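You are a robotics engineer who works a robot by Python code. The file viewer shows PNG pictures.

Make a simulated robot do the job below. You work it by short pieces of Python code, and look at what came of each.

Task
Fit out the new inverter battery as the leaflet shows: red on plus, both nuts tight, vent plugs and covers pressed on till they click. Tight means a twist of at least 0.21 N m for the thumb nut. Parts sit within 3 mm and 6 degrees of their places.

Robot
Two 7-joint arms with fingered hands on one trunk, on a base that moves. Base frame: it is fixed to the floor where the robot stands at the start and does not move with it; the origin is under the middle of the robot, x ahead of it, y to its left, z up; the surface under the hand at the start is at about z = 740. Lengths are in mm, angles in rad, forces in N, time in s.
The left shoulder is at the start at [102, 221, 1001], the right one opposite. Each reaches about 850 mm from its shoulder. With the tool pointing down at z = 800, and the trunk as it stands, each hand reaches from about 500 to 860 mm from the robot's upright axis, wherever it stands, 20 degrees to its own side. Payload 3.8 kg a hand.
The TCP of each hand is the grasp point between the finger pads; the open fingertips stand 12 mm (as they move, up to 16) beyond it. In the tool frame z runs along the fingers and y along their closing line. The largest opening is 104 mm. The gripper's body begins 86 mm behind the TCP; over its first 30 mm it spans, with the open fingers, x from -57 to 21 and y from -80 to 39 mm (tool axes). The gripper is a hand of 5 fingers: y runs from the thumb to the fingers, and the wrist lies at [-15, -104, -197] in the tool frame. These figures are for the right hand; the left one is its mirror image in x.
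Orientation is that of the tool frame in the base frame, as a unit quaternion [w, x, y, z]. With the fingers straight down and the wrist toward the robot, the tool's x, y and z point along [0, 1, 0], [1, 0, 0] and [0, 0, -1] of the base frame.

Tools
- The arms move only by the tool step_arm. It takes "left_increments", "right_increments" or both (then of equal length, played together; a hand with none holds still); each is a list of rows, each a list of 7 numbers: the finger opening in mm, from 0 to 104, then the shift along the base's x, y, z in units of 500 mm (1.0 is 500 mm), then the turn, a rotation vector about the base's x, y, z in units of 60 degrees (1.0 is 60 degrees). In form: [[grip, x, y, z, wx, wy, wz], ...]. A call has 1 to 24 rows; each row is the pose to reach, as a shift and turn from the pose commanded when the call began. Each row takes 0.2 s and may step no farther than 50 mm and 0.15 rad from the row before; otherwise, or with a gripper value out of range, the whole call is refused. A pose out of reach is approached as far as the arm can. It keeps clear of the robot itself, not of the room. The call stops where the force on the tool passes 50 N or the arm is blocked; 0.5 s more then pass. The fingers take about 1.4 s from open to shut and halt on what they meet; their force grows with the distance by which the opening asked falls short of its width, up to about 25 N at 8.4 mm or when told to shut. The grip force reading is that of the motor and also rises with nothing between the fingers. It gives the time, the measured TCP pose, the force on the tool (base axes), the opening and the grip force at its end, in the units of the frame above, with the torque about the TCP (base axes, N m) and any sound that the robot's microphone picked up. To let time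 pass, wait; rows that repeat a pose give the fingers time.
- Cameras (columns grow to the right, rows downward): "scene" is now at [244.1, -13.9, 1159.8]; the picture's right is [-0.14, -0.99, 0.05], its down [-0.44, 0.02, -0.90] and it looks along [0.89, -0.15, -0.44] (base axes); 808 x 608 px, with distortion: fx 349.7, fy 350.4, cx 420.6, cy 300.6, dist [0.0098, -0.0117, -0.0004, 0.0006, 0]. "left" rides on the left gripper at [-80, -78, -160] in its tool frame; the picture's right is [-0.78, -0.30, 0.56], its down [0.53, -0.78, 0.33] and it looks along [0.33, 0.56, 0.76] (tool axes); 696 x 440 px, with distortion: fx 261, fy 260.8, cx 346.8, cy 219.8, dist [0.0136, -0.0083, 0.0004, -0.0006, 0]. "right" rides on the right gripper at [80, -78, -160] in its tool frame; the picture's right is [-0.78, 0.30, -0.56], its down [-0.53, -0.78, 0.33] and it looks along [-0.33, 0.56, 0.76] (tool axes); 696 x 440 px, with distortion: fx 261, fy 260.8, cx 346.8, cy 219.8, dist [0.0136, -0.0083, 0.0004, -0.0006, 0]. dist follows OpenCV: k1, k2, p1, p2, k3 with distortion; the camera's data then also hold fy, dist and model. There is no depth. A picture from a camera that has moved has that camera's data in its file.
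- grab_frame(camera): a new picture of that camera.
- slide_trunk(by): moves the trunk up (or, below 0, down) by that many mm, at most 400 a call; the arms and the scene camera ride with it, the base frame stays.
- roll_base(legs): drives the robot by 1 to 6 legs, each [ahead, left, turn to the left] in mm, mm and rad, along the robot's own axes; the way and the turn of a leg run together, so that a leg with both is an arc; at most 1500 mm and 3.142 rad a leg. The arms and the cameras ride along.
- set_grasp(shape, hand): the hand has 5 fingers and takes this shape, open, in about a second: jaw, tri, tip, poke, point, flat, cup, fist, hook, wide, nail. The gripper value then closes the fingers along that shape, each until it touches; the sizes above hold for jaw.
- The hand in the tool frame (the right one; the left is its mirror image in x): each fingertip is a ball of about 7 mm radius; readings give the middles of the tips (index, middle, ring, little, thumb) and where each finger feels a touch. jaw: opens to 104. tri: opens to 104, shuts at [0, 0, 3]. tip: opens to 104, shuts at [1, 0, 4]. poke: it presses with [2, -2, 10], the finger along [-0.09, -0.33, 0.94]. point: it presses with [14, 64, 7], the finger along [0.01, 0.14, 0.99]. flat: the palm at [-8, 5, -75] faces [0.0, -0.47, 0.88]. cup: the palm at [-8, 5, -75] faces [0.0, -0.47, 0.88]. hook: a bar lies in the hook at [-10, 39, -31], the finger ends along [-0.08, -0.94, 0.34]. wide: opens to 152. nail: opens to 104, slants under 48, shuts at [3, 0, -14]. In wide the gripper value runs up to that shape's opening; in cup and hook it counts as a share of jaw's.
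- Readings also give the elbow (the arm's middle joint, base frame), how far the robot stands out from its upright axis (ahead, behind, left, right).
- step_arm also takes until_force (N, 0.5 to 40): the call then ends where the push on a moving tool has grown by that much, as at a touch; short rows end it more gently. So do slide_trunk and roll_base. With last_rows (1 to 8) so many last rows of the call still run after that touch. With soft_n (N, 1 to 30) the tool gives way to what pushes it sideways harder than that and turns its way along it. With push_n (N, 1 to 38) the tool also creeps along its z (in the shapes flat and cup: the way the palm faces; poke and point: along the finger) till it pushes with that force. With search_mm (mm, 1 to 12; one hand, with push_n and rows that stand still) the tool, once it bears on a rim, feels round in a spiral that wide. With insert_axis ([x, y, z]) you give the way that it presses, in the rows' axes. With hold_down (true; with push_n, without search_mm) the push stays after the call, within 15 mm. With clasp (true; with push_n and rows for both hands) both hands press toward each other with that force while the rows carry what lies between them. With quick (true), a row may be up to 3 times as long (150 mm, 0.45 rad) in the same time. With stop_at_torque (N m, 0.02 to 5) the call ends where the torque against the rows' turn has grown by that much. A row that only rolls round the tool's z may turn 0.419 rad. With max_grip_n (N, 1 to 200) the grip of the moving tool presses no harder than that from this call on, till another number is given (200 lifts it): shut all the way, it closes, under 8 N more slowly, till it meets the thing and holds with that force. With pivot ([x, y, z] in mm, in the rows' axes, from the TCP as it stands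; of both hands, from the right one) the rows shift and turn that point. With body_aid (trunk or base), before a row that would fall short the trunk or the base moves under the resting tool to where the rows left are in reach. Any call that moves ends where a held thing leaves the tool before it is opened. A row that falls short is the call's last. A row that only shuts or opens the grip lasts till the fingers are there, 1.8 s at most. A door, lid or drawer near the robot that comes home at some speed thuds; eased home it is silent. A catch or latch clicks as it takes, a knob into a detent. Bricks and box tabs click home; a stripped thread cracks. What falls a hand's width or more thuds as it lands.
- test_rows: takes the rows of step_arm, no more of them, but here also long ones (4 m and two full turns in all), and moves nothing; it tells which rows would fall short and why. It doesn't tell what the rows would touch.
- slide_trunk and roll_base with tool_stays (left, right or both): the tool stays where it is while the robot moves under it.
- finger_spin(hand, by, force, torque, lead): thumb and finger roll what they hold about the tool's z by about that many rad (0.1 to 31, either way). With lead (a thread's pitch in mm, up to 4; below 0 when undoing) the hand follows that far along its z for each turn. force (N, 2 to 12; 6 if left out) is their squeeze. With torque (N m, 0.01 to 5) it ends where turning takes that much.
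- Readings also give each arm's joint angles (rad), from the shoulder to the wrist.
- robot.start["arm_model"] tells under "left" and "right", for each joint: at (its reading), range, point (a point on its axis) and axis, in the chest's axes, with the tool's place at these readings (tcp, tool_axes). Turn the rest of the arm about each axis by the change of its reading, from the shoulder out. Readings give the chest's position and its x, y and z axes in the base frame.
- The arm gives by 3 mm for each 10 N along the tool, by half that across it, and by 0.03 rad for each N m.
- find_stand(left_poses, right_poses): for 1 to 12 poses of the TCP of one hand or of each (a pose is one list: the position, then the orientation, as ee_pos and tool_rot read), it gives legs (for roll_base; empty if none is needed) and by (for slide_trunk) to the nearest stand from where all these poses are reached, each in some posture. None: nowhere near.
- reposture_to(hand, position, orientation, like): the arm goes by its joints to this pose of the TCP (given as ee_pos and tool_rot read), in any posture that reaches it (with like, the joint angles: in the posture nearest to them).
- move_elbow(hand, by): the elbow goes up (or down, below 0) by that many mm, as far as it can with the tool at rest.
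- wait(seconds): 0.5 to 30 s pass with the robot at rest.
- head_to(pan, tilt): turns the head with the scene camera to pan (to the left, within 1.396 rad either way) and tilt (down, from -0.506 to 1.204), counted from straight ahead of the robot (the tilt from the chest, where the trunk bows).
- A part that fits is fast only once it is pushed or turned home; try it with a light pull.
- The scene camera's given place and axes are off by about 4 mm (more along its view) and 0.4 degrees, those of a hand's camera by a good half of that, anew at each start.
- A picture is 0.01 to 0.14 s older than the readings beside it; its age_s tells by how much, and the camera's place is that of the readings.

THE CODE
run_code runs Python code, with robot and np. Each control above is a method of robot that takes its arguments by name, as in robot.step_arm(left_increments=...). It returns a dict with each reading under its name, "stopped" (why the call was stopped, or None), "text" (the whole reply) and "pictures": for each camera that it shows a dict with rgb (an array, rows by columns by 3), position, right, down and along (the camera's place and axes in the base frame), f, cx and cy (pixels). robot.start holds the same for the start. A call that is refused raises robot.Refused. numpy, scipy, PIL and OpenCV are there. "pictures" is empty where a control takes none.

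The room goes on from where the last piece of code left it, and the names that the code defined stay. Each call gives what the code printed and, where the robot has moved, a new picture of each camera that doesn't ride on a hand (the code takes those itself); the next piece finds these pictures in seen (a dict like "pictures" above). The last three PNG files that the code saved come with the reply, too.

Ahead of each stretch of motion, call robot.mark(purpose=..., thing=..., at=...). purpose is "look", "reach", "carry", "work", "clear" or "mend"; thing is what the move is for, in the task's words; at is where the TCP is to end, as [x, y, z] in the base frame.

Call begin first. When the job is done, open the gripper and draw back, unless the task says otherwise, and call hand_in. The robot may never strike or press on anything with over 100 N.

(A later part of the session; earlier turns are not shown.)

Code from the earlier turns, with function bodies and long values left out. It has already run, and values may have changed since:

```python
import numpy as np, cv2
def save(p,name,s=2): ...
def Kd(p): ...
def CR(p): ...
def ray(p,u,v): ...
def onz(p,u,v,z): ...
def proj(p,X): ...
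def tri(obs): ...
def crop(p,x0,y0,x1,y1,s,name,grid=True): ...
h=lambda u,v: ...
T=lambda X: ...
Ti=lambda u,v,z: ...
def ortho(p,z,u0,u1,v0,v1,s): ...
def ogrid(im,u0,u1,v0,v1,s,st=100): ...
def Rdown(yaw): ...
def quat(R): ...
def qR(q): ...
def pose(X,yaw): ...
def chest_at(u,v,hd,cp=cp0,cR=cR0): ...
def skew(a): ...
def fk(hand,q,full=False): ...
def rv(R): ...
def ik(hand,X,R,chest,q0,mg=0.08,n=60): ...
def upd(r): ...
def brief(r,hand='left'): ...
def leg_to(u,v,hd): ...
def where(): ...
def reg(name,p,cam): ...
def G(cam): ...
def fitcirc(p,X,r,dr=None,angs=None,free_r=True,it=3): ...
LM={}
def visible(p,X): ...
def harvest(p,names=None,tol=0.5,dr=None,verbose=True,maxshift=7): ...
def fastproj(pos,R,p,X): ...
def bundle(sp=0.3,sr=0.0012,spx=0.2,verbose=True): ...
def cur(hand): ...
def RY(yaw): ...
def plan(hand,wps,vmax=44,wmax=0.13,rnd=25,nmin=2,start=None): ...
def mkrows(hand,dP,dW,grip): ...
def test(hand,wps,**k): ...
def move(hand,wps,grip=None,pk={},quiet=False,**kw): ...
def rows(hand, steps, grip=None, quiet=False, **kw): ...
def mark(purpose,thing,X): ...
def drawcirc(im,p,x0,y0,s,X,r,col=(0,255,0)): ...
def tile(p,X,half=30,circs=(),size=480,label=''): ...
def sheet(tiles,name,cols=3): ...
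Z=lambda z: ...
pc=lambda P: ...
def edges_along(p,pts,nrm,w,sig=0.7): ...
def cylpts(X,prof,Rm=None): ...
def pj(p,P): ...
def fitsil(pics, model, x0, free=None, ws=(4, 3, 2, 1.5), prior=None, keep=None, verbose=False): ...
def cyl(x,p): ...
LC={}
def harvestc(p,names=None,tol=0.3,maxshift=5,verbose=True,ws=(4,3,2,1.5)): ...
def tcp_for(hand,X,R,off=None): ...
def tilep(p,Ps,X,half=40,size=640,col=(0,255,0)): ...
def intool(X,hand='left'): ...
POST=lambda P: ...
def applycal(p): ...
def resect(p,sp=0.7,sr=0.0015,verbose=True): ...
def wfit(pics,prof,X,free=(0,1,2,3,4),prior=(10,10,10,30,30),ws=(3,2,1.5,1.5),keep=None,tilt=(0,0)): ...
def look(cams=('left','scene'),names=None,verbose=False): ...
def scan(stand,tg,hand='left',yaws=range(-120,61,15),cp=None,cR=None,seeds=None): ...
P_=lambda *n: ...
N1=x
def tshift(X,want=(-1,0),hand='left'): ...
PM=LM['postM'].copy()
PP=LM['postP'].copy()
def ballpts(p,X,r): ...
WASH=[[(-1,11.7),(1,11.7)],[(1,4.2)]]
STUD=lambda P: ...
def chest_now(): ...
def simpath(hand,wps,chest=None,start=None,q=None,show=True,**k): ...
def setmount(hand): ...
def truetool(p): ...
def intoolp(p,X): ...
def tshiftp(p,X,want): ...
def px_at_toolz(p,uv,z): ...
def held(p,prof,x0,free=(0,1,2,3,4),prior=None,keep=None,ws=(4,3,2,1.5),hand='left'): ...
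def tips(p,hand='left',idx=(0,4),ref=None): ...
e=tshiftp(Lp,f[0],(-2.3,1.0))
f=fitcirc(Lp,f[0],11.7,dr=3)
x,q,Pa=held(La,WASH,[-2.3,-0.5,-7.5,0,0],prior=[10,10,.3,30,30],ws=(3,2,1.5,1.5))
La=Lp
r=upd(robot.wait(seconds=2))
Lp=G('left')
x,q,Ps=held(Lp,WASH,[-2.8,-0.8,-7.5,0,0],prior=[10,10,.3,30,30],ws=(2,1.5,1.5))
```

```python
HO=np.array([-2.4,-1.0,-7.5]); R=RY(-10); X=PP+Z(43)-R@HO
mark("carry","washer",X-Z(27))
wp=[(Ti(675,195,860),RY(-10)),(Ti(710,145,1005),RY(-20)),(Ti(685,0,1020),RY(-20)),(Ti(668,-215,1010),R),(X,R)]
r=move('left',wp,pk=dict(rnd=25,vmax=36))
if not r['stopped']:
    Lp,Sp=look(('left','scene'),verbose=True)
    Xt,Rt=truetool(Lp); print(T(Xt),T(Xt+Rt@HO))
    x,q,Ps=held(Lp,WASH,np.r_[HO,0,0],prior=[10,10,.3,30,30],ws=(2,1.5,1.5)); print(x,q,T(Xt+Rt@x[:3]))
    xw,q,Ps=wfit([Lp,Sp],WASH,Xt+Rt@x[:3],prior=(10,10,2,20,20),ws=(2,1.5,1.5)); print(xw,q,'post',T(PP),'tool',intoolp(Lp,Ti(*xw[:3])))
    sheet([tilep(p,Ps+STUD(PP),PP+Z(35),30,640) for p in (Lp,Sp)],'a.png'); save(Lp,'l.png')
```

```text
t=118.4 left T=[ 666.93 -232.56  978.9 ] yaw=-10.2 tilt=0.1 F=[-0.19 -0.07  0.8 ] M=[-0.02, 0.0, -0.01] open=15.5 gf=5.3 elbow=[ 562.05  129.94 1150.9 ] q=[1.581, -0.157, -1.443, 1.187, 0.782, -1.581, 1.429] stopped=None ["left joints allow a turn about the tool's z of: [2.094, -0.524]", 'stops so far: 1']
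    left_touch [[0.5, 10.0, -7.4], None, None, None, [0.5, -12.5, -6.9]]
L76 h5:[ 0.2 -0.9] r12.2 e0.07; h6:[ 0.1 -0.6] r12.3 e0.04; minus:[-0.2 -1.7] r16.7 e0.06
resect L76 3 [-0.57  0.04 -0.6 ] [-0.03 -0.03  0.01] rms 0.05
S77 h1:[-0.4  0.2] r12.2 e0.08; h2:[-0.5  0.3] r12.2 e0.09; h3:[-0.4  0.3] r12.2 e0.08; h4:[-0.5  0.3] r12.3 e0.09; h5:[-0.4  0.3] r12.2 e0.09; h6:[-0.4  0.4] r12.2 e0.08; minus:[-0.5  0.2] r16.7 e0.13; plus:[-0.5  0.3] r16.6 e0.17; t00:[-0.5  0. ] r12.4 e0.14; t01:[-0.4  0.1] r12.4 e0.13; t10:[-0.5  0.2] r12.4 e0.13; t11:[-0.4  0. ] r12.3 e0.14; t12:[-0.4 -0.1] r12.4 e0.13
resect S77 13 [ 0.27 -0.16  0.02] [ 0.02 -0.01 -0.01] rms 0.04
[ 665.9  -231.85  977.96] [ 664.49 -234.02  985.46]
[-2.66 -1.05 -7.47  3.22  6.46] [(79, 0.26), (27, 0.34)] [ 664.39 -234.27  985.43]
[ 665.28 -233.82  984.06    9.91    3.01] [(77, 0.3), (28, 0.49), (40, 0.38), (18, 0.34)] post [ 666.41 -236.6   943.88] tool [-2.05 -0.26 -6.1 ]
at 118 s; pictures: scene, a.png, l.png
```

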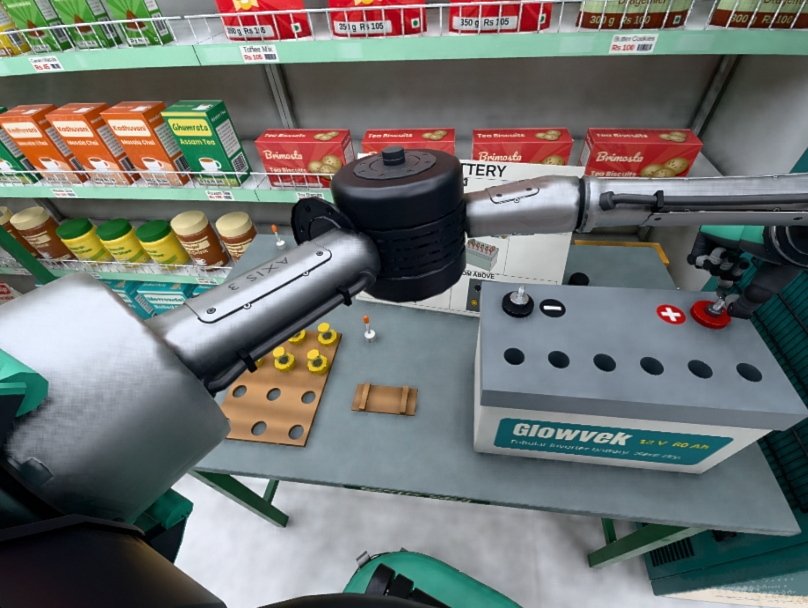

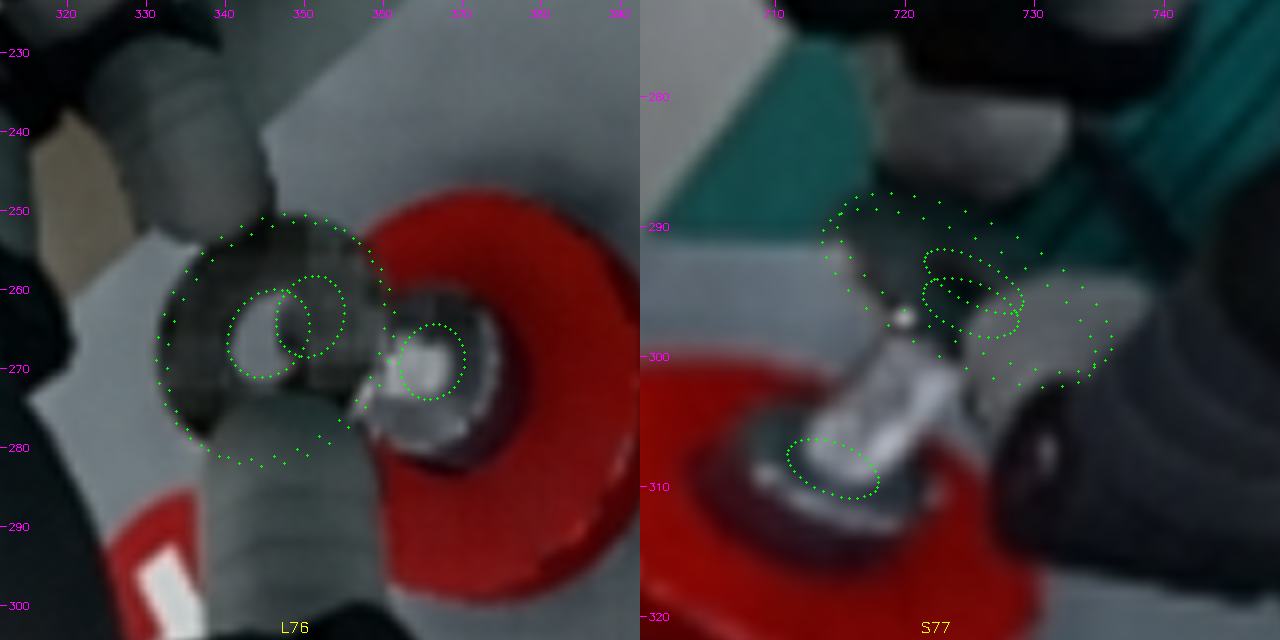

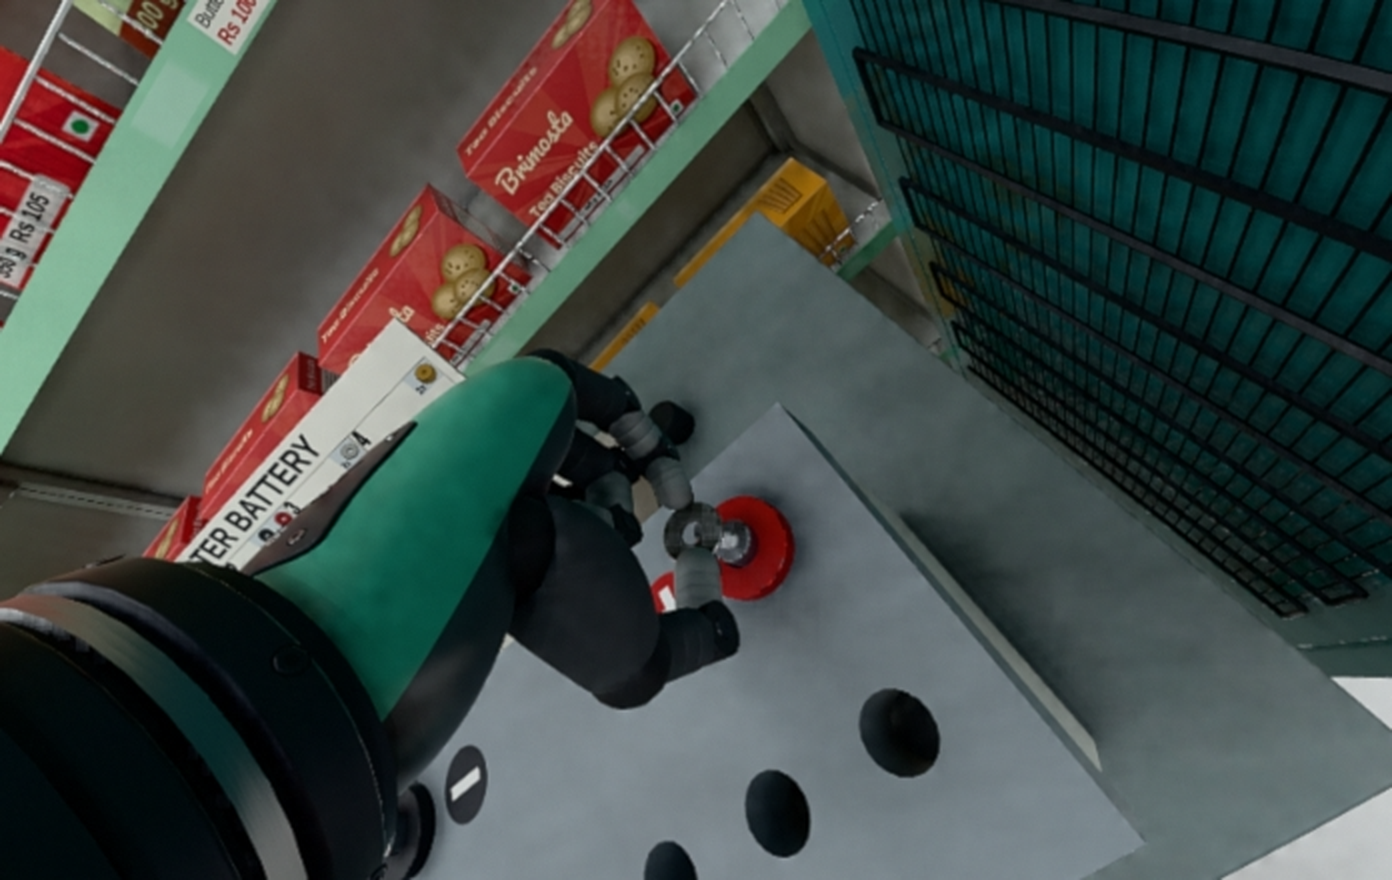

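```python
x,q=fitsil(P_('L36','S37','S39','S41','S66'),cyl,[665.4,-235.4,944.5,20.5,8],free=[0,1,2],ws=(2,1.5,1.5)); print('ringP',x,q)
LM['ringP']=Ti(*x[:3]); LC['ringP']=[(0,20.5),(8,20.5)]
x,q=fitsil(P_('L22','S23','S24','S39','S66'),cyl,[665.9,4.4,945,20.5,8],free=[0,1,2],ws=(2,1.5,1.5)); print('ringM',x,q)
LM['ringM']=Ti(*x[:3]); LC['ringM']=[(0,20.5),(8,20.5)]
xs,q=fitsil(P_('L36','L15','S39','S66','S70'),lambda x,p:[cylpts(Ti(x[0],x[1],0),[(964,x[3]),(x[2],x[3])])],[666.4,-236.6,980.7,3.8],ws=(1.5,1.5,1),keep=lambda p,m,pts,P3:P3[:,2]>966); print('studP',xs,q)
def look(cams=('left','scene'),names=None,verbose=False,cn=('ringP','ringM')):
    out=[]
    for c in cams:
        p=G(c); harvest(p,names=names,dr=3.5,verbose=verbose,tol=.25,maxshift=3.5)
        if cn: harvestc(p,cn,tol=.22,ws=(2.5,1.5,1.5),verbose=verbose,maxshift=3.5)
        resect(p,verbose=verbose); out.append(p)
    return out
harvestc(Lp,['ringP'],tol=.3,ws=(2.5,1.5,1.5)); resect(Lp)
Xt,Rt=truetool(Lp)
x,q,Ps=held(Lp,WASH,[-2.5,-1,-7,0,0],prior=[10,10,.1,5,5],ws=(2,1.5,1.5)); print(x,q,T(Xt+Rt@x[:3]))
sheet([tilep(Lp,Ps+STUD(PP)+[cylpts(PP,[(14,8.7)]),cylpts(LM['ringP'],LC['ringP'])],PP+Z(30),30,800)],'a.png')
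```

```text
ringP [ 665.3  -235.35  944.79   20.5     8.  ] [(99, 0.14), (97, 0.18), (98, 0.1), (98, 0.09), (89, 0.08)]
ringM [665.73   4.55 945.29  20.5    8.  ] [(99, 0.16), (79, 0.13), (86, 0.13), (86, 0.09), (77, 0.14)]
studP [ 665.41 -235.69  982.39    3.14] [(23, 0.36), (35, 0.1), (27, 0.12), (24, 0.14), (25, 0.18)]
L76 ringP:[-0.2 -0.3] e0.18
resect L76 4 [-0.72  0.11 -0.74] [-0.01 -0.03 -0.04] rms 0.10
[-2.48 -0.85 -7.    3.47  7.75] [(81, 0.31), (28, 0.29)] [ 664.62 -234.09  985.12]
at 118 s; pictures: a.png
```

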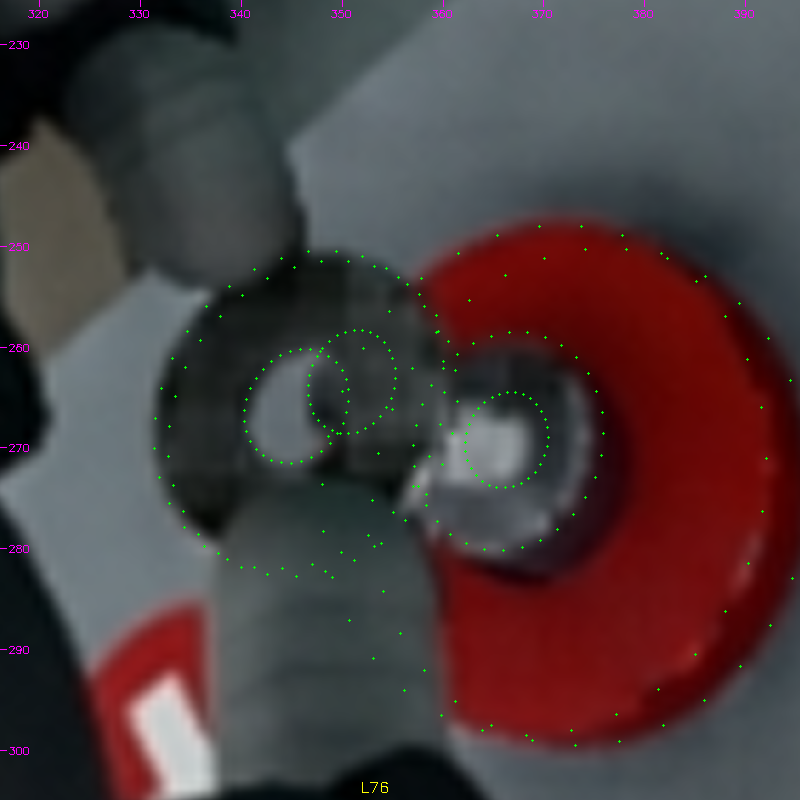

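```python
st=T(onz(Lp,350.8,265.2,981)); sb=T(onz(Lp,365.3,269.9,958.2)); wa=T(Xt+Rt@x[:3]); print(st,sb,wa)
e=(st+sb)/2-wa; print(e)
r=rows('left',[(e[0],e[1],-1),(e[0],e[1],-1.8)])
Lp,Sp=look(('left','scene'))
Xt,Rt=truetool(Lp)
x,q,Ps=held(Lp,WASH,[-2.5,-1,-7,0,0],prior=[10,10,.1,5,5],ws=(2,1.5,1.5)); print(x,q,T(Xt+Rt@x[:3]))
PPs=Ti(*((st+sb)/2)[:2],944.2)
sheet([tilep(p,Ps+STUD(PPs),PP+Z(35),22,640) for p in (Lp,Sp)]+[tilep(p,[],PP+Z(35),22,640) for p in (Lp,Sp)],'a.png',2)
```

```text
[ 665.11 -236.01  981.  ] [ 666.36 -235.68  958.2 ] [ 664.62 -234.09  985.12]
[  1.12  -1.76 -15.52]
t=119.1 left T=[ 668.48 -235.71  975.2 ] yaw=-10.3 tilt=0.1 F=[ 0.15  0.17 -0.3 ] M=[0.0, -0.02, 0.0] open=15.5 gf=5.3 elbow=[ 559.39  127.95 1155.6 ] q=[1.602, -0.164, -1.482, 1.164, 0.819, -1.548, 1.442] stopped=None ["left joints allow a turn about the tool's z of: [1.92, -0.349]", 'stops so far: 1']
    left_touch [[0.9, 9.9, -6.8], None, None, None, [0.9, -12.5, -6.4]]
[-2.51 -0.71 -7.    5.41  5.17] [(76, 0.25), (27, 0.54)] [ 666.32 -236.84  983.51]
at 119 s; pictures: scene, a.png
```

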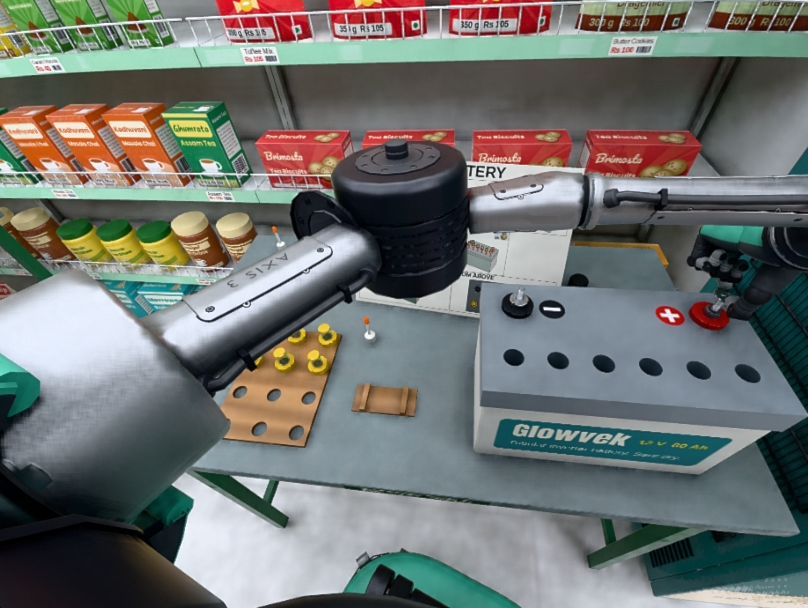

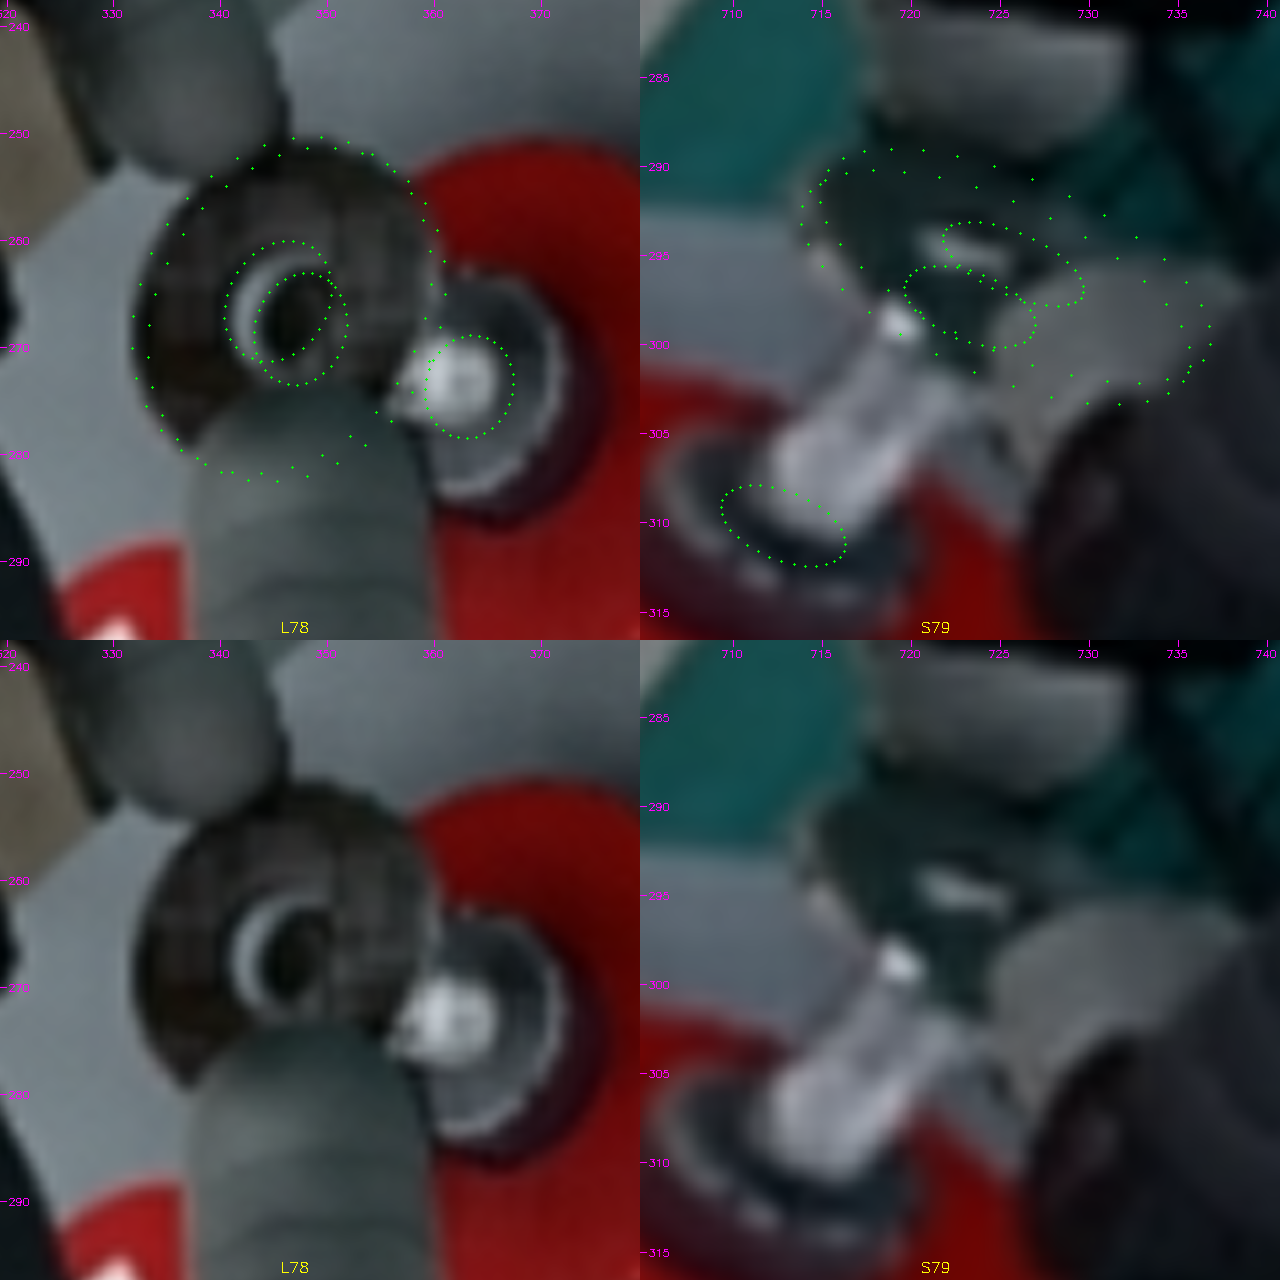

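```python
r=rows('left',[(-0.5,0.15,-0.8),(-0.5,0.15,-1.8),(-0.5,0.15,-2.8),(-0.5,0.15,-3.7),(-0.5,0.15,-4.5)])
Lp,Sp=look(('left','scene'))
Xt,Rt=truetool(Lp)
x,q,Ps=held(Lp,WASH,[-2.5,-1,-7,0,0],prior=[10,10,.1,25,25],ws=(2,1.5,1.5)); print(x,q,T(Xt+Rt@x[:3]))
sheet([tilep(p,[],PP+Z(35),22,640) for p in (Lp,Sp)],'a.png',2)
```

```text
t=120.6 left T=[ 666.76 -234.88  973.3 ] yaw=-10.3 tilt=0.2 F=[-1.59  0.78  0.1 ] M=[-0.02, 0.0, 0.01] open=15.5 gf=4.9 elbow=[ 559.85  127.59 1156.5 ] q=[1.597, -0.166, -1.485, 1.161, 0.813, -1.543, 1.443] stopped=None ["left joints allow a turn about the tool's z of: [1.92, -0.349]", 'stops so far: 1']
    left_touch [[0.1, 10.5, -6.7], None, None, None, [0.2, -12.0, -6.3]]
[-2.29 -0.84 -7.    2.19  3.25] [(78, 0.19), (27, 0.52)] [ 665.91 -236.83  979.55]
at 121 s; pictures: scene, a.png
```

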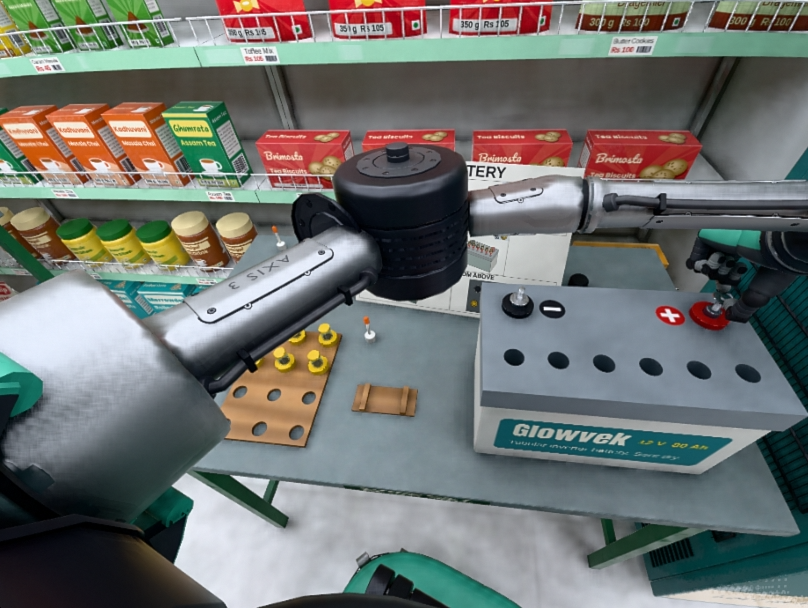

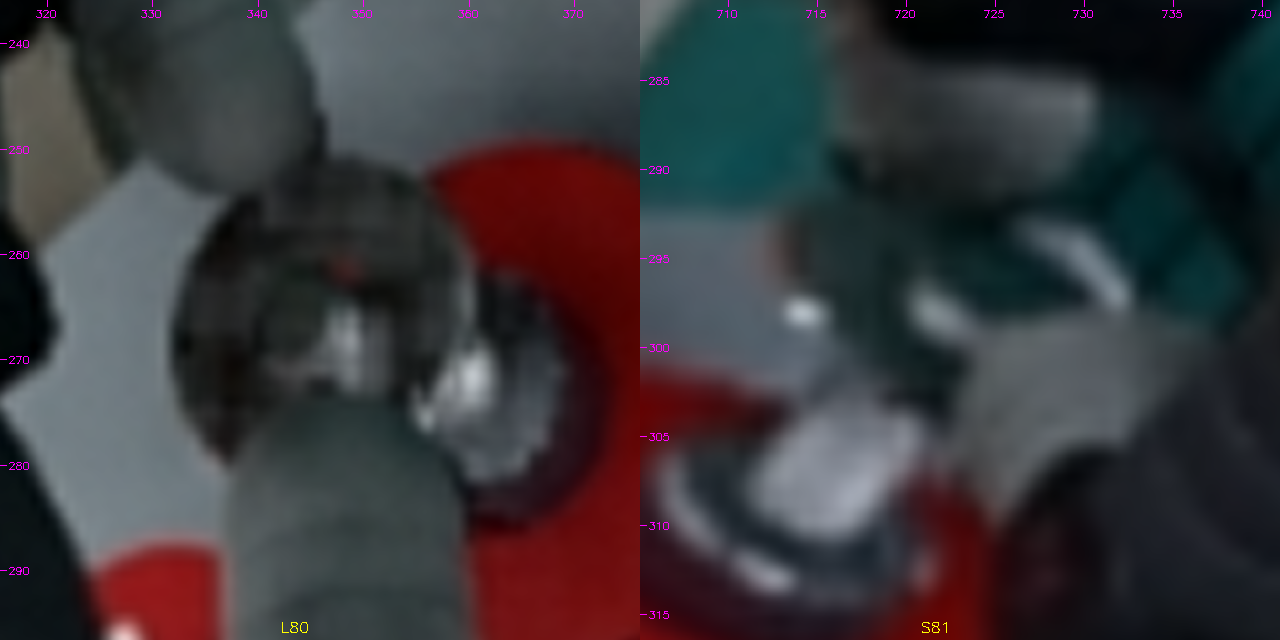

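```python
r=rows('left',[(-0.4,0.3,-2.5*i) for i in range(1,10)],until_force=4)
Lp,Sp=look(('left','scene'))
Xt,Rt=truetool(Lp); print(T(Xt),T(Xt+Rt@x[:3]))
sheet([tilep(p,[],PP+Z(20),28,640) for p in (Lp,Sp)],'a.png',2)
```

```text
t=123.0 left T=[ 668.72 -235.51  954.5 ] yaw=-10.3 tilt=0.1 F=[ 0.74 -0.25  1.2 ] M=[-0.03, -0.03, 0.0] open=15.8 gf=5.0 elbow=[ 556.76  128.64 1148.  ] q=[1.583, -0.164, -1.524, 1.159, 0.813, -1.513, 1.468] stopped=stopped in row 9 (left hand): the force on the tool changed by as much as was asked; the commanded pose now lies on the row's line, as far along as the tool got ["left joints allow a turn about the tool's z of: [1.92, -0.349]", 'stops so far: 1', "stopped in row 9 (left hand): the force on the tool changed by as much as was asked; the commanded pose now lies on the row's line, as far along as the tool got"]
    left_touch [[0.0, 9.7, -7.7], None, None, None, [-3.7, -11.5, -7.2]]
[ 667.23 -235.06  954.9 ] [ 665.98 -237.15  961.9 ]
at 123 s; pictures: scene, a.png
```

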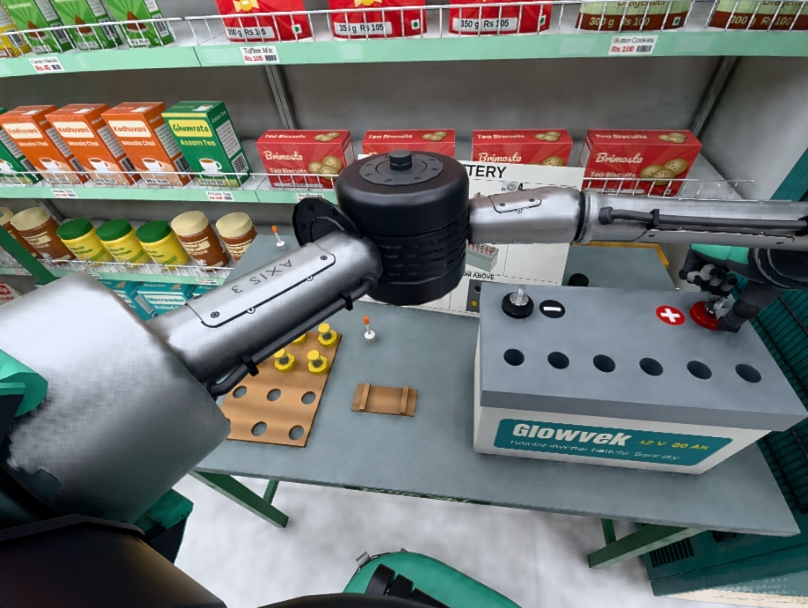

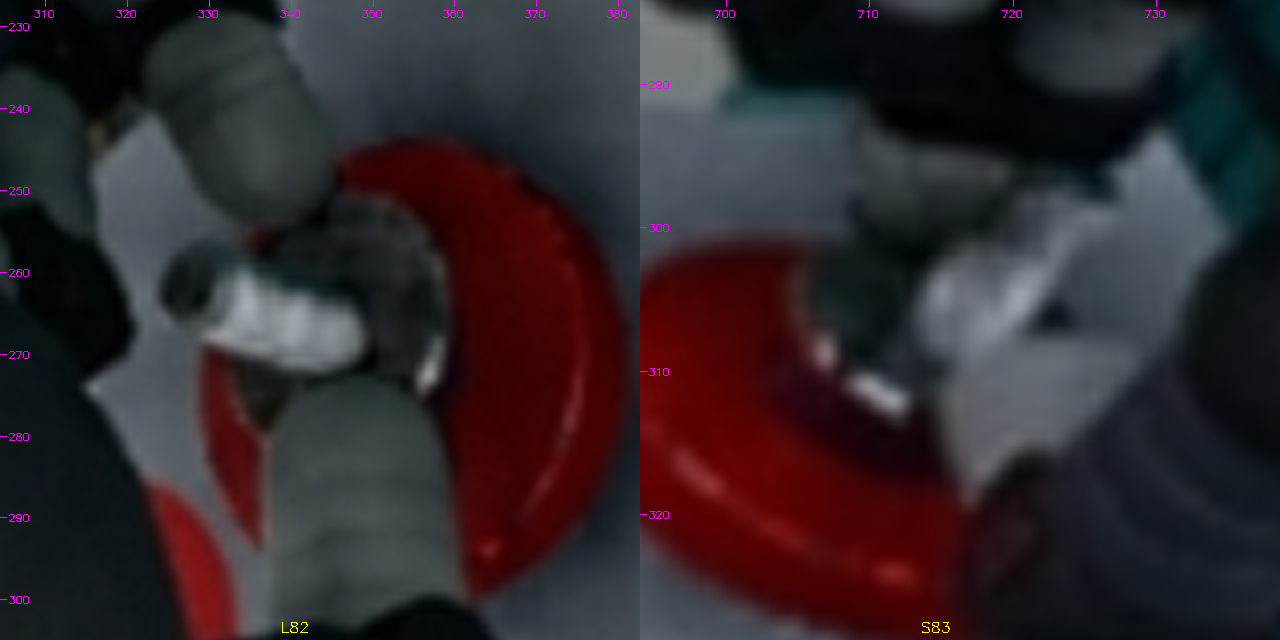

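```python
mark("clear","washer",cur('left')[0]+Z(45))
r=rows('left',[(0,0,0)],grip=37,quiet=True)
X0,_=cur('left'); R=RY(-10); X=Ti(N1[0],N1[1],757)-R@np.array([-2.3,-0.7,0])
wp=[(X0+Z(58),None),(Ti(700,0,1025),RY(-25)),(Ti(720,200,1010),RY(-25)),(Ti(680,420,900),RY(-15)),(X+Z(50),R),(X,R)]
t=test('left',wp+[(X-Z(24),R)],rnd=15)
if 'every row' in t['text']:
    mark("reach","thumb nut",X-Z(23))
    r=move('left',wp,pk=dict(rnd=15,vmax=47)); print(r['left_fingertips'])
    Lp=G('left'); Sp=G('scene')
    x,q=fitsil([Lp],cyl,[N1[0],N1[1],740,13.3,11],free=[0,1,3,4],ws=(5,3,2,1.5)); print(x,q,intoolp(Lp,Ti(*x[:3])))
    sheet([tilep(Lp,cyl(x,Lp),Ti(*x[:3]),30,640),tilep(Sp,[cylpts(PP+Z(16),WASH[0])],PP+Z(20),30,640)],'a.png')
```

```text
test 25 every row is in reach
left fingertips at the last pose, as now bent (base frame): [[742.0, 304.0, 747.0], [723.0, 328.0, 780.0], [728.0, 344.0, 790.0], [733.0, 354.0, 796.0], [698.0, 331.0, 748.0]]
t=129.6 left T=[558.28 558.59 756.7 ] yaw=-9.7 tilt=0.4 F=[-0.04 -0.45  0.3 ] M=[-0.04, -0.02, 0.01] open=37.0 gf=0.0 elbow=[ 219.91  566.25 1179.6 ] q=[1.553, 2.29, -2.239, 1.932, 1.815, -0.204, -0.586] stopped=None ["left joints allow a turn about the tool's z of: [2.967, 0.0]", 'stops so far: 1']
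[[-2.0, 26.3, -14.2], [9.9, -4.2, -46.4], [25.3, -6.9, -55.7], [35.1, -8.2, -62.1], [-1.9, -26.6, -15.4]]
[558.7  554.99 740.    14.01   9.51] [(99, 0.15)] [-5.02  0.86 16.57]
at 130 s; pictures: scene, a.png
```

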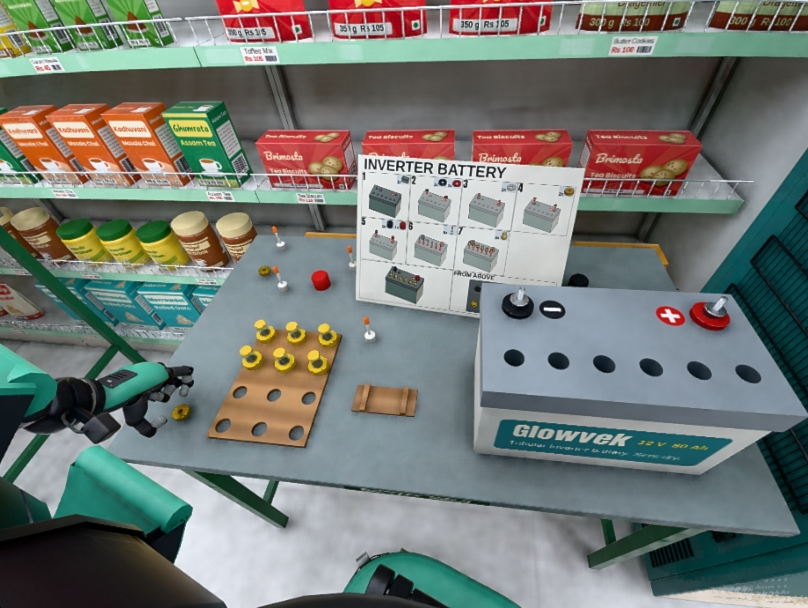

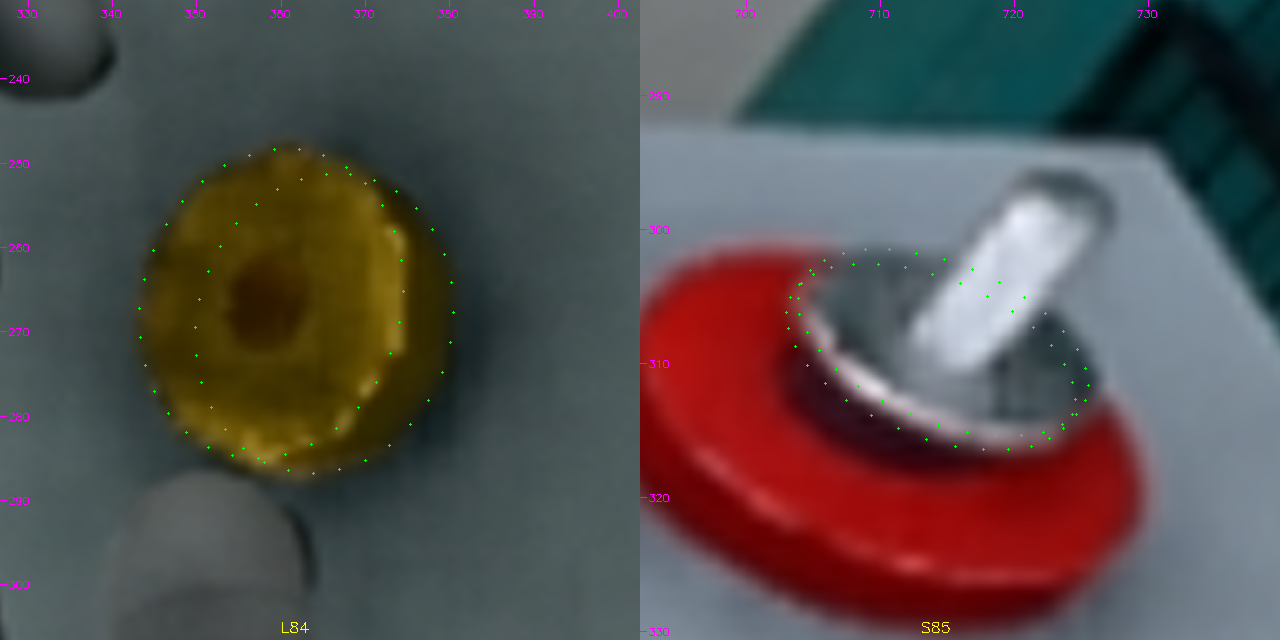

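```python
NUT=[[(-5,13.9),(5,13.9)],[(5,4.0)]]
def nutm(x,p): return [cylpts(Ti(x[0],x[1],x[2]+5),pr) for pr in NUT]
e=tshiftp(Lp,Ti(*x[:3]),(-2.3,-0.5))
r=rows('left',[(e[0],e[1],-7),(e[0],e[1],-14),(e[0],e[1],-17)])
Lp=G('left'); x,q=fitsil([Lp],nutm,x[:3],free=[0,1]); print(x,q,intoolp(Lp,Ti(*x[:3])))
e=tshiftp(Lp,Ti(*x[:3]),(-2.3,-0.5))
r=rows('left',[(e[0],e[1],-2)]+[(e[0],e[1],-3.5)]*3,push_n=3)
if r['left_contact_force'][2]<1.5: r=rows('left',[(0,0,0)]*4,push_n=3)
Lp=G('left'); x,q=fitsil([Lp],nutm,x[:3],free=[0,1]); print(x,q,intoolp(Lp,Ti(*x[:3])))
sheet([tilep(Lp,nutm(x,Lp),Ti(*x[:3]),35,640)],'a.png')
```

```text
t=130.5 left T=[559.92 555.47 739.8 ] yaw=-9.6 tilt=0.4 F=[-0.1   0.82 -0.2 ] M=[0.01, -0.03, -0.02] open=37.0 gf=0.1 elbow=[ 232.13  565.73 1171.3 ] q=[1.58, 2.248, -2.302, 1.901, 1.806, -0.157, -0.581] stopped=None ["left joints allow a turn about the tool's z of: [2.967, 0.0]", 'stops so far: 1']
[559.07 554.98 740.  ] [(99, 0.22), (26, 0.2)] [-1.51  0.01  0.1 ]
t=131.6 left T=[560.19 556.44 732.6 ] yaw=-9.6 tilt=0.4 F=[-1.26 -0.06  1.3 ] M=[0.01, 0.02, 0.02] open=37.1 gf=0.2 elbow=[ 233.15  570.84 1168.4 ] q=[1.613, 2.243, -2.334, 1.88, 1.815, -0.157, -0.602] stopped=None ["left joints allow a turn about the tool's z of: [2.094, 0.0]", 'stops so far: 1']
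    left_touch [None, None, None, None, [0.7, -25.0, -7.0]]
t=132.6 left T=[560.52 556.14 732.6 ] yaw=-9.7 tilt=0.4 F=[-0.8   0.12  3.  ] M=[-0.05, -0.03, -0.01] open=35.8 gf=0.0 elbow=[ 233.15  570.84 1168.4 ] q=[1.616, 2.244, -2.335, 1.88, 1.815, -0.157, -0.606] stopped=None ["left joints allow a turn about the tool's z of: [2.094, 0.0]", 'stops so far: 1']
    left_touch [[-4.7, 21.3, -7.1], None, None, None, [-2.1, -26.2, -7.1]]
[558.4 554.6 740. ] [(96, 0.27), (27, 0.16)] [-2.05 -0.3  -7.29]
at 133 s; pictures: scene, a.png
```

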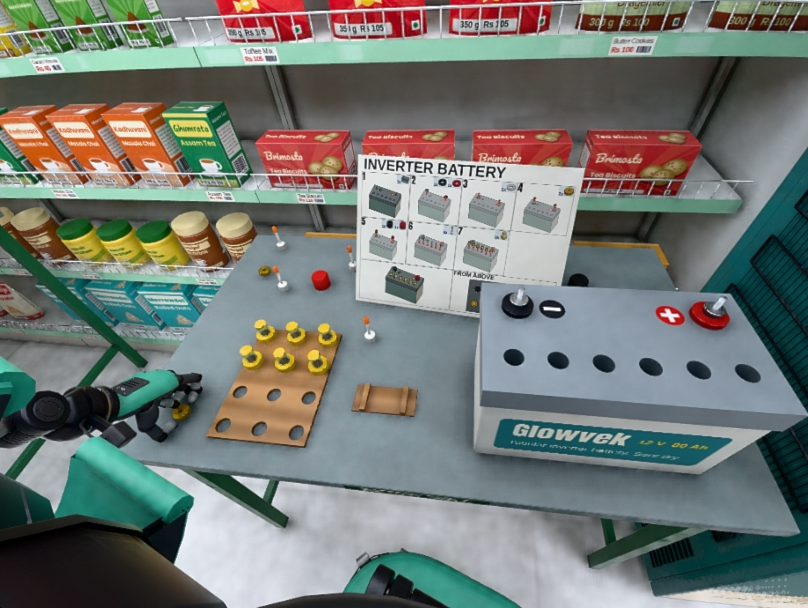

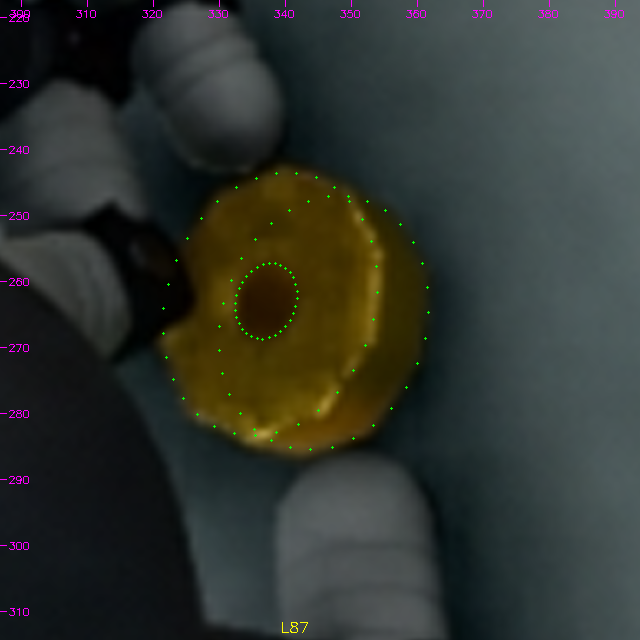

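```python
r=rows('left',[(0,0,0)]*3,grip=0,push_n=3,max_grip_n=6); print(r['left_fingertips'])
La=G('left'); x,q,Pa=held(La,NUT,[-2.1,-0.3,-12,0,0],prior=[10,10,.3,30,30],ws=(3,2,1.5,1.5)); print(x,q)
mark("carry","thumb nut",PM+Z(30))
if 18<r['left_opening']<31:
    r=rows('left',[(0,0,7),(0,0,15),(0,0,23)]); print(r['left_fingertips'])
Lp=G('left')
x,q,Ps=held(Lp,NUT,x,prior=[10,10,.3,30,30],ws=(3,2,1.5,1.5)); print(x,q)
sheet([tilep(La,Pa,truetool(La)[0]+Z(8),30,640),tilep(Lp,Ps,truetool(Lp)[0]+Z(8),30,640)],'a.png')
```

```text
t=133.7 left T=[560.23 556.34 732.1 ] yaw=-9.7 tilt=0.4 F=[-0.05 -0.98  0.2 ] M=[0.02, -0.03, -0.02] open=24.5 gf=5.6 elbow=[ 231.45  568.58 1165.6 ] q=[1.613, 2.243, -2.335, 1.88, 1.813, -0.157, -0.602] stopped=None ["left joints allow a turn about the tool's z of: [2.094, 0.0]", 'stops so far: 1']
    left_touch [[-4.0, 13.3, -11.8], None, None, None, [-1.0, -15.0, -15.7]]
[[-3.1, 18.4, -13.7], [9.5, -3.2, -50.5], [25.0, -7.0, -57.5], [36.4, -8.2, -62.9], [-2.5, -20.9, -15.2]]
[ -1.92   1.64 -12.01  -3.42  -2.36] [(96, 0.29), (27, 0.21)]
t=134.8 left T=[558.51 555.79 755.6 ] yaw=-9.7 tilt=0.4 F=[0.25 0.74 0.  ] M=[-0.03, -0.01, -0.05] open=21.4 gf=5.5 elbow=[ 224.87  567.85 1180.4 ] q=[1.536, 2.276, -2.238, 1.936, 1.799, -0.187, -0.56] stopped=None ["left joints allow a turn about the tool's z of: [2.967, 0.0]", 'stops so far: 1']
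    left_touch [[-4.2, 12.9, -13.1], None, None, None, [-0.3, -14.0, -15.0]]
[[-2.8, 18.1, -13.2], [9.3, -3.1, -58.0], [25.5, -5.9, -65.7], [36.5, -7.2, -70.1], [-1.9, -19.6, -15.1]]
[ -2.66   1.41 -11.94  -0.94  -1.94] [(99, 0.25), (26, 0.49)]
at 135 s; pictures: scene, a.png
```

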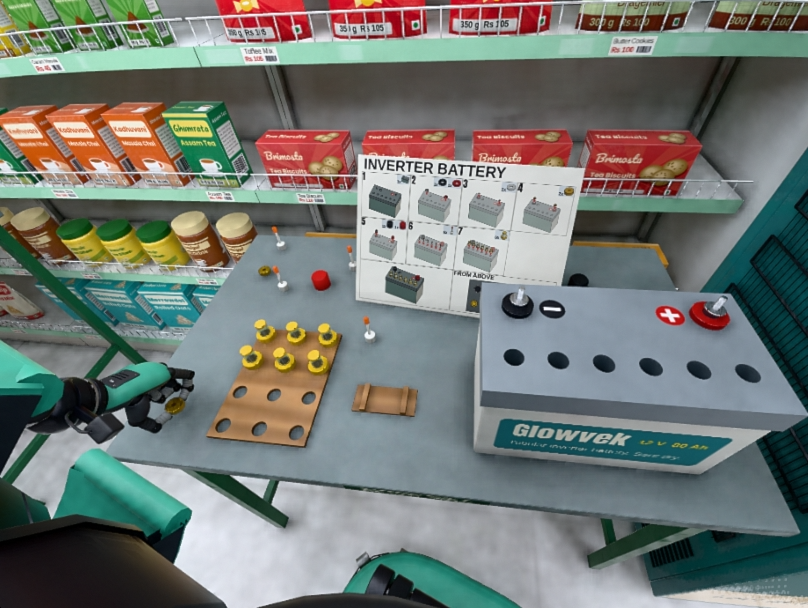

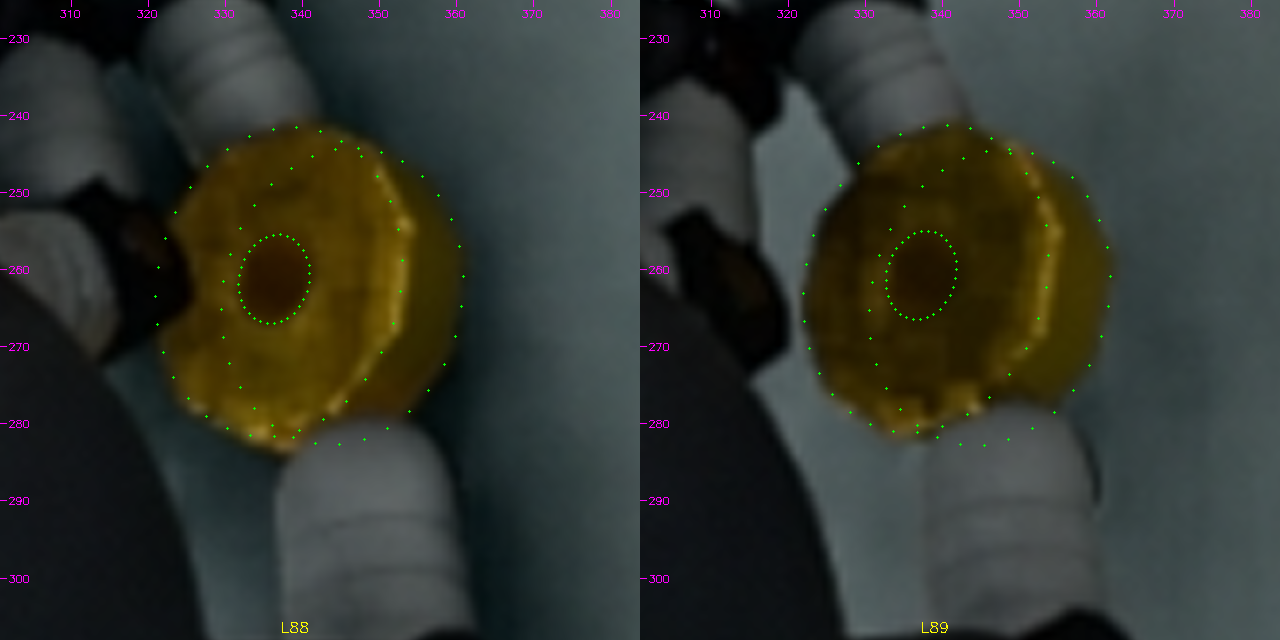

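```python
HO=x[:3].copy(); R=RY(-45); X=PM+Z(37+5+5)-R@HO
wp=[(Ti(600,520,850),RY(-12)),(Ti(700,330,960),RY(-25)),(Ti(705,130,1020),RY(-40)),(Ti(670,15,1010),R),(X,R)]
t=test('left',wp+[(X-Z(25),R)],rnd=25)
if 'every row' in t['text']:
  r=move('left',wp,pk=dict(rnd=25,vmax=40))
  if not r['stopped']:
    Lp,Sp=look(('left','scene'),verbose=True)
    Xt,Rt=truetool(Lp); print(T(Xt),T(Xt+Rt@HO))
    x,q,Ps=held(Lp,NUT,np.r_[HO,0,0],prior=[10,10,.3,30,30],ws=(2,1.5,1.5)); print(x,q,T(Xt+Rt@x[:3]))
    xw,q,Ps=wfit([Lp,Sp],NUT,Xt+Rt@x[:3],prior=(10,10,2,20,20),ws=(2,1.5,1.5)); print(xw,q,'post',T(PM),'tool',intoolp(Lp,Ti(*xw[:3])))
    sheet([tilep(p,Ps+STUD(PM),PM+Z(35),30,640) for p in (Lp,Sp)],'a.png')
```

```text
test 19 every row is in reach
left fingertips at the last pose, as now bent (base frame): [[630.0, -253.0, 967.0], [633.0, -229.0, 1012.0], [647.0, -220.0, 1019.0], [656.0, -214.0, 1024.0], [616.0, -218.0, 969.0]]
t=139.2 left T=[668.57   7.69 980.  ] yaw=-45.1 tilt=0.5 F=[-1.26 -0.06 -0.6 ] M=[0.01, 0.01, 0.0] open=21.5 gf=5.8 elbow=[ 576.16  413.22 1123.3 ] q=[1.4, 0.855, -1.264, 2.138, 1.012, -1.274, 0.801] stopped=None ["left joints allow a turn about the tool's z of: [3.491, -2.269]", 'stops so far: 1']
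    left_touch [[-2.9, 13.4, -12.7], None, None, None, [-1.1, -14.1, -13.8]]
L90 h1:[ 0.8 -0.3] r12.3 e0.05; h2:[0.8 0. ] r12.3 e0.05; h3:[0.7 0.4] r12.3 e0.05; h4:[0.7 0.6] r12.2 e0.05; h5:[0.6 1.1] r12.2 e0.05; minus:[ 0.4 -0.1] r16.7 e0.05; plus:[0.2 0.7] r16.6 e0.11
L90 ringP:[0.3 1.5] e0.1; ringM:[ 0.4 -0.5] e0.12
resect L90 9 [-0.13  0.18 -1.4 ] [ 0.02  0.04 -0.06] rms 0.11
S91 h1:[ 0.1 -0. ] r12.3 e0.10; h2:[ 0.1 -0. ] r12.3 e0.10; h3:[ 0.2 -0.1] r12.2 e0.09; h4:[ 0.  -0.2] r12.3 e0.10; h5:[ 0.1 -0.3] r12.2 e0.12; h6:[ 0.1 -0.3] r12.2 e0.12; minus:[ 0.2 -0.2] r16.8 e0.12; plus:[ 0.3 -0.3] r16.6 e0.14; t00:[-0.1  0.1] r12.6 e0.13; t01:[0.1 0.4] r12.5 e0.14; t02:[-0.2  0.3] r12.5 e0.11; t10:[0.  0.4] r12.4 e0.20; t11:[0.1 0.4] r12.3 e0.14; t12:[0.  0.2] r12.4 e0.13
S91 ringP:[ 0.  -0.1] e0.08; ringM:[-0.2 -0. ] e0.1
resect S91 16 [0.06 0.19 0.38] [ 0.01  0.   -0.  ] rms 0.06
[669.18   7.56 980.38] [668.36   4.77 992.34]
[ -2.59   1.58 -11.88  -3.75   1.6 ] [(95, 0.33), (27, 0.3)] [668.53   4.7  992.28]
[668.31   4.66 992.49   0.77   0.87] [(98, 0.28), (27, 0.53), (57, 0.27), (24, 0.31)] post [666.89   3.68 944.21] tool [ -2.77   1.45 -12.08]
at 139 s; pictures: scene, a.png
```

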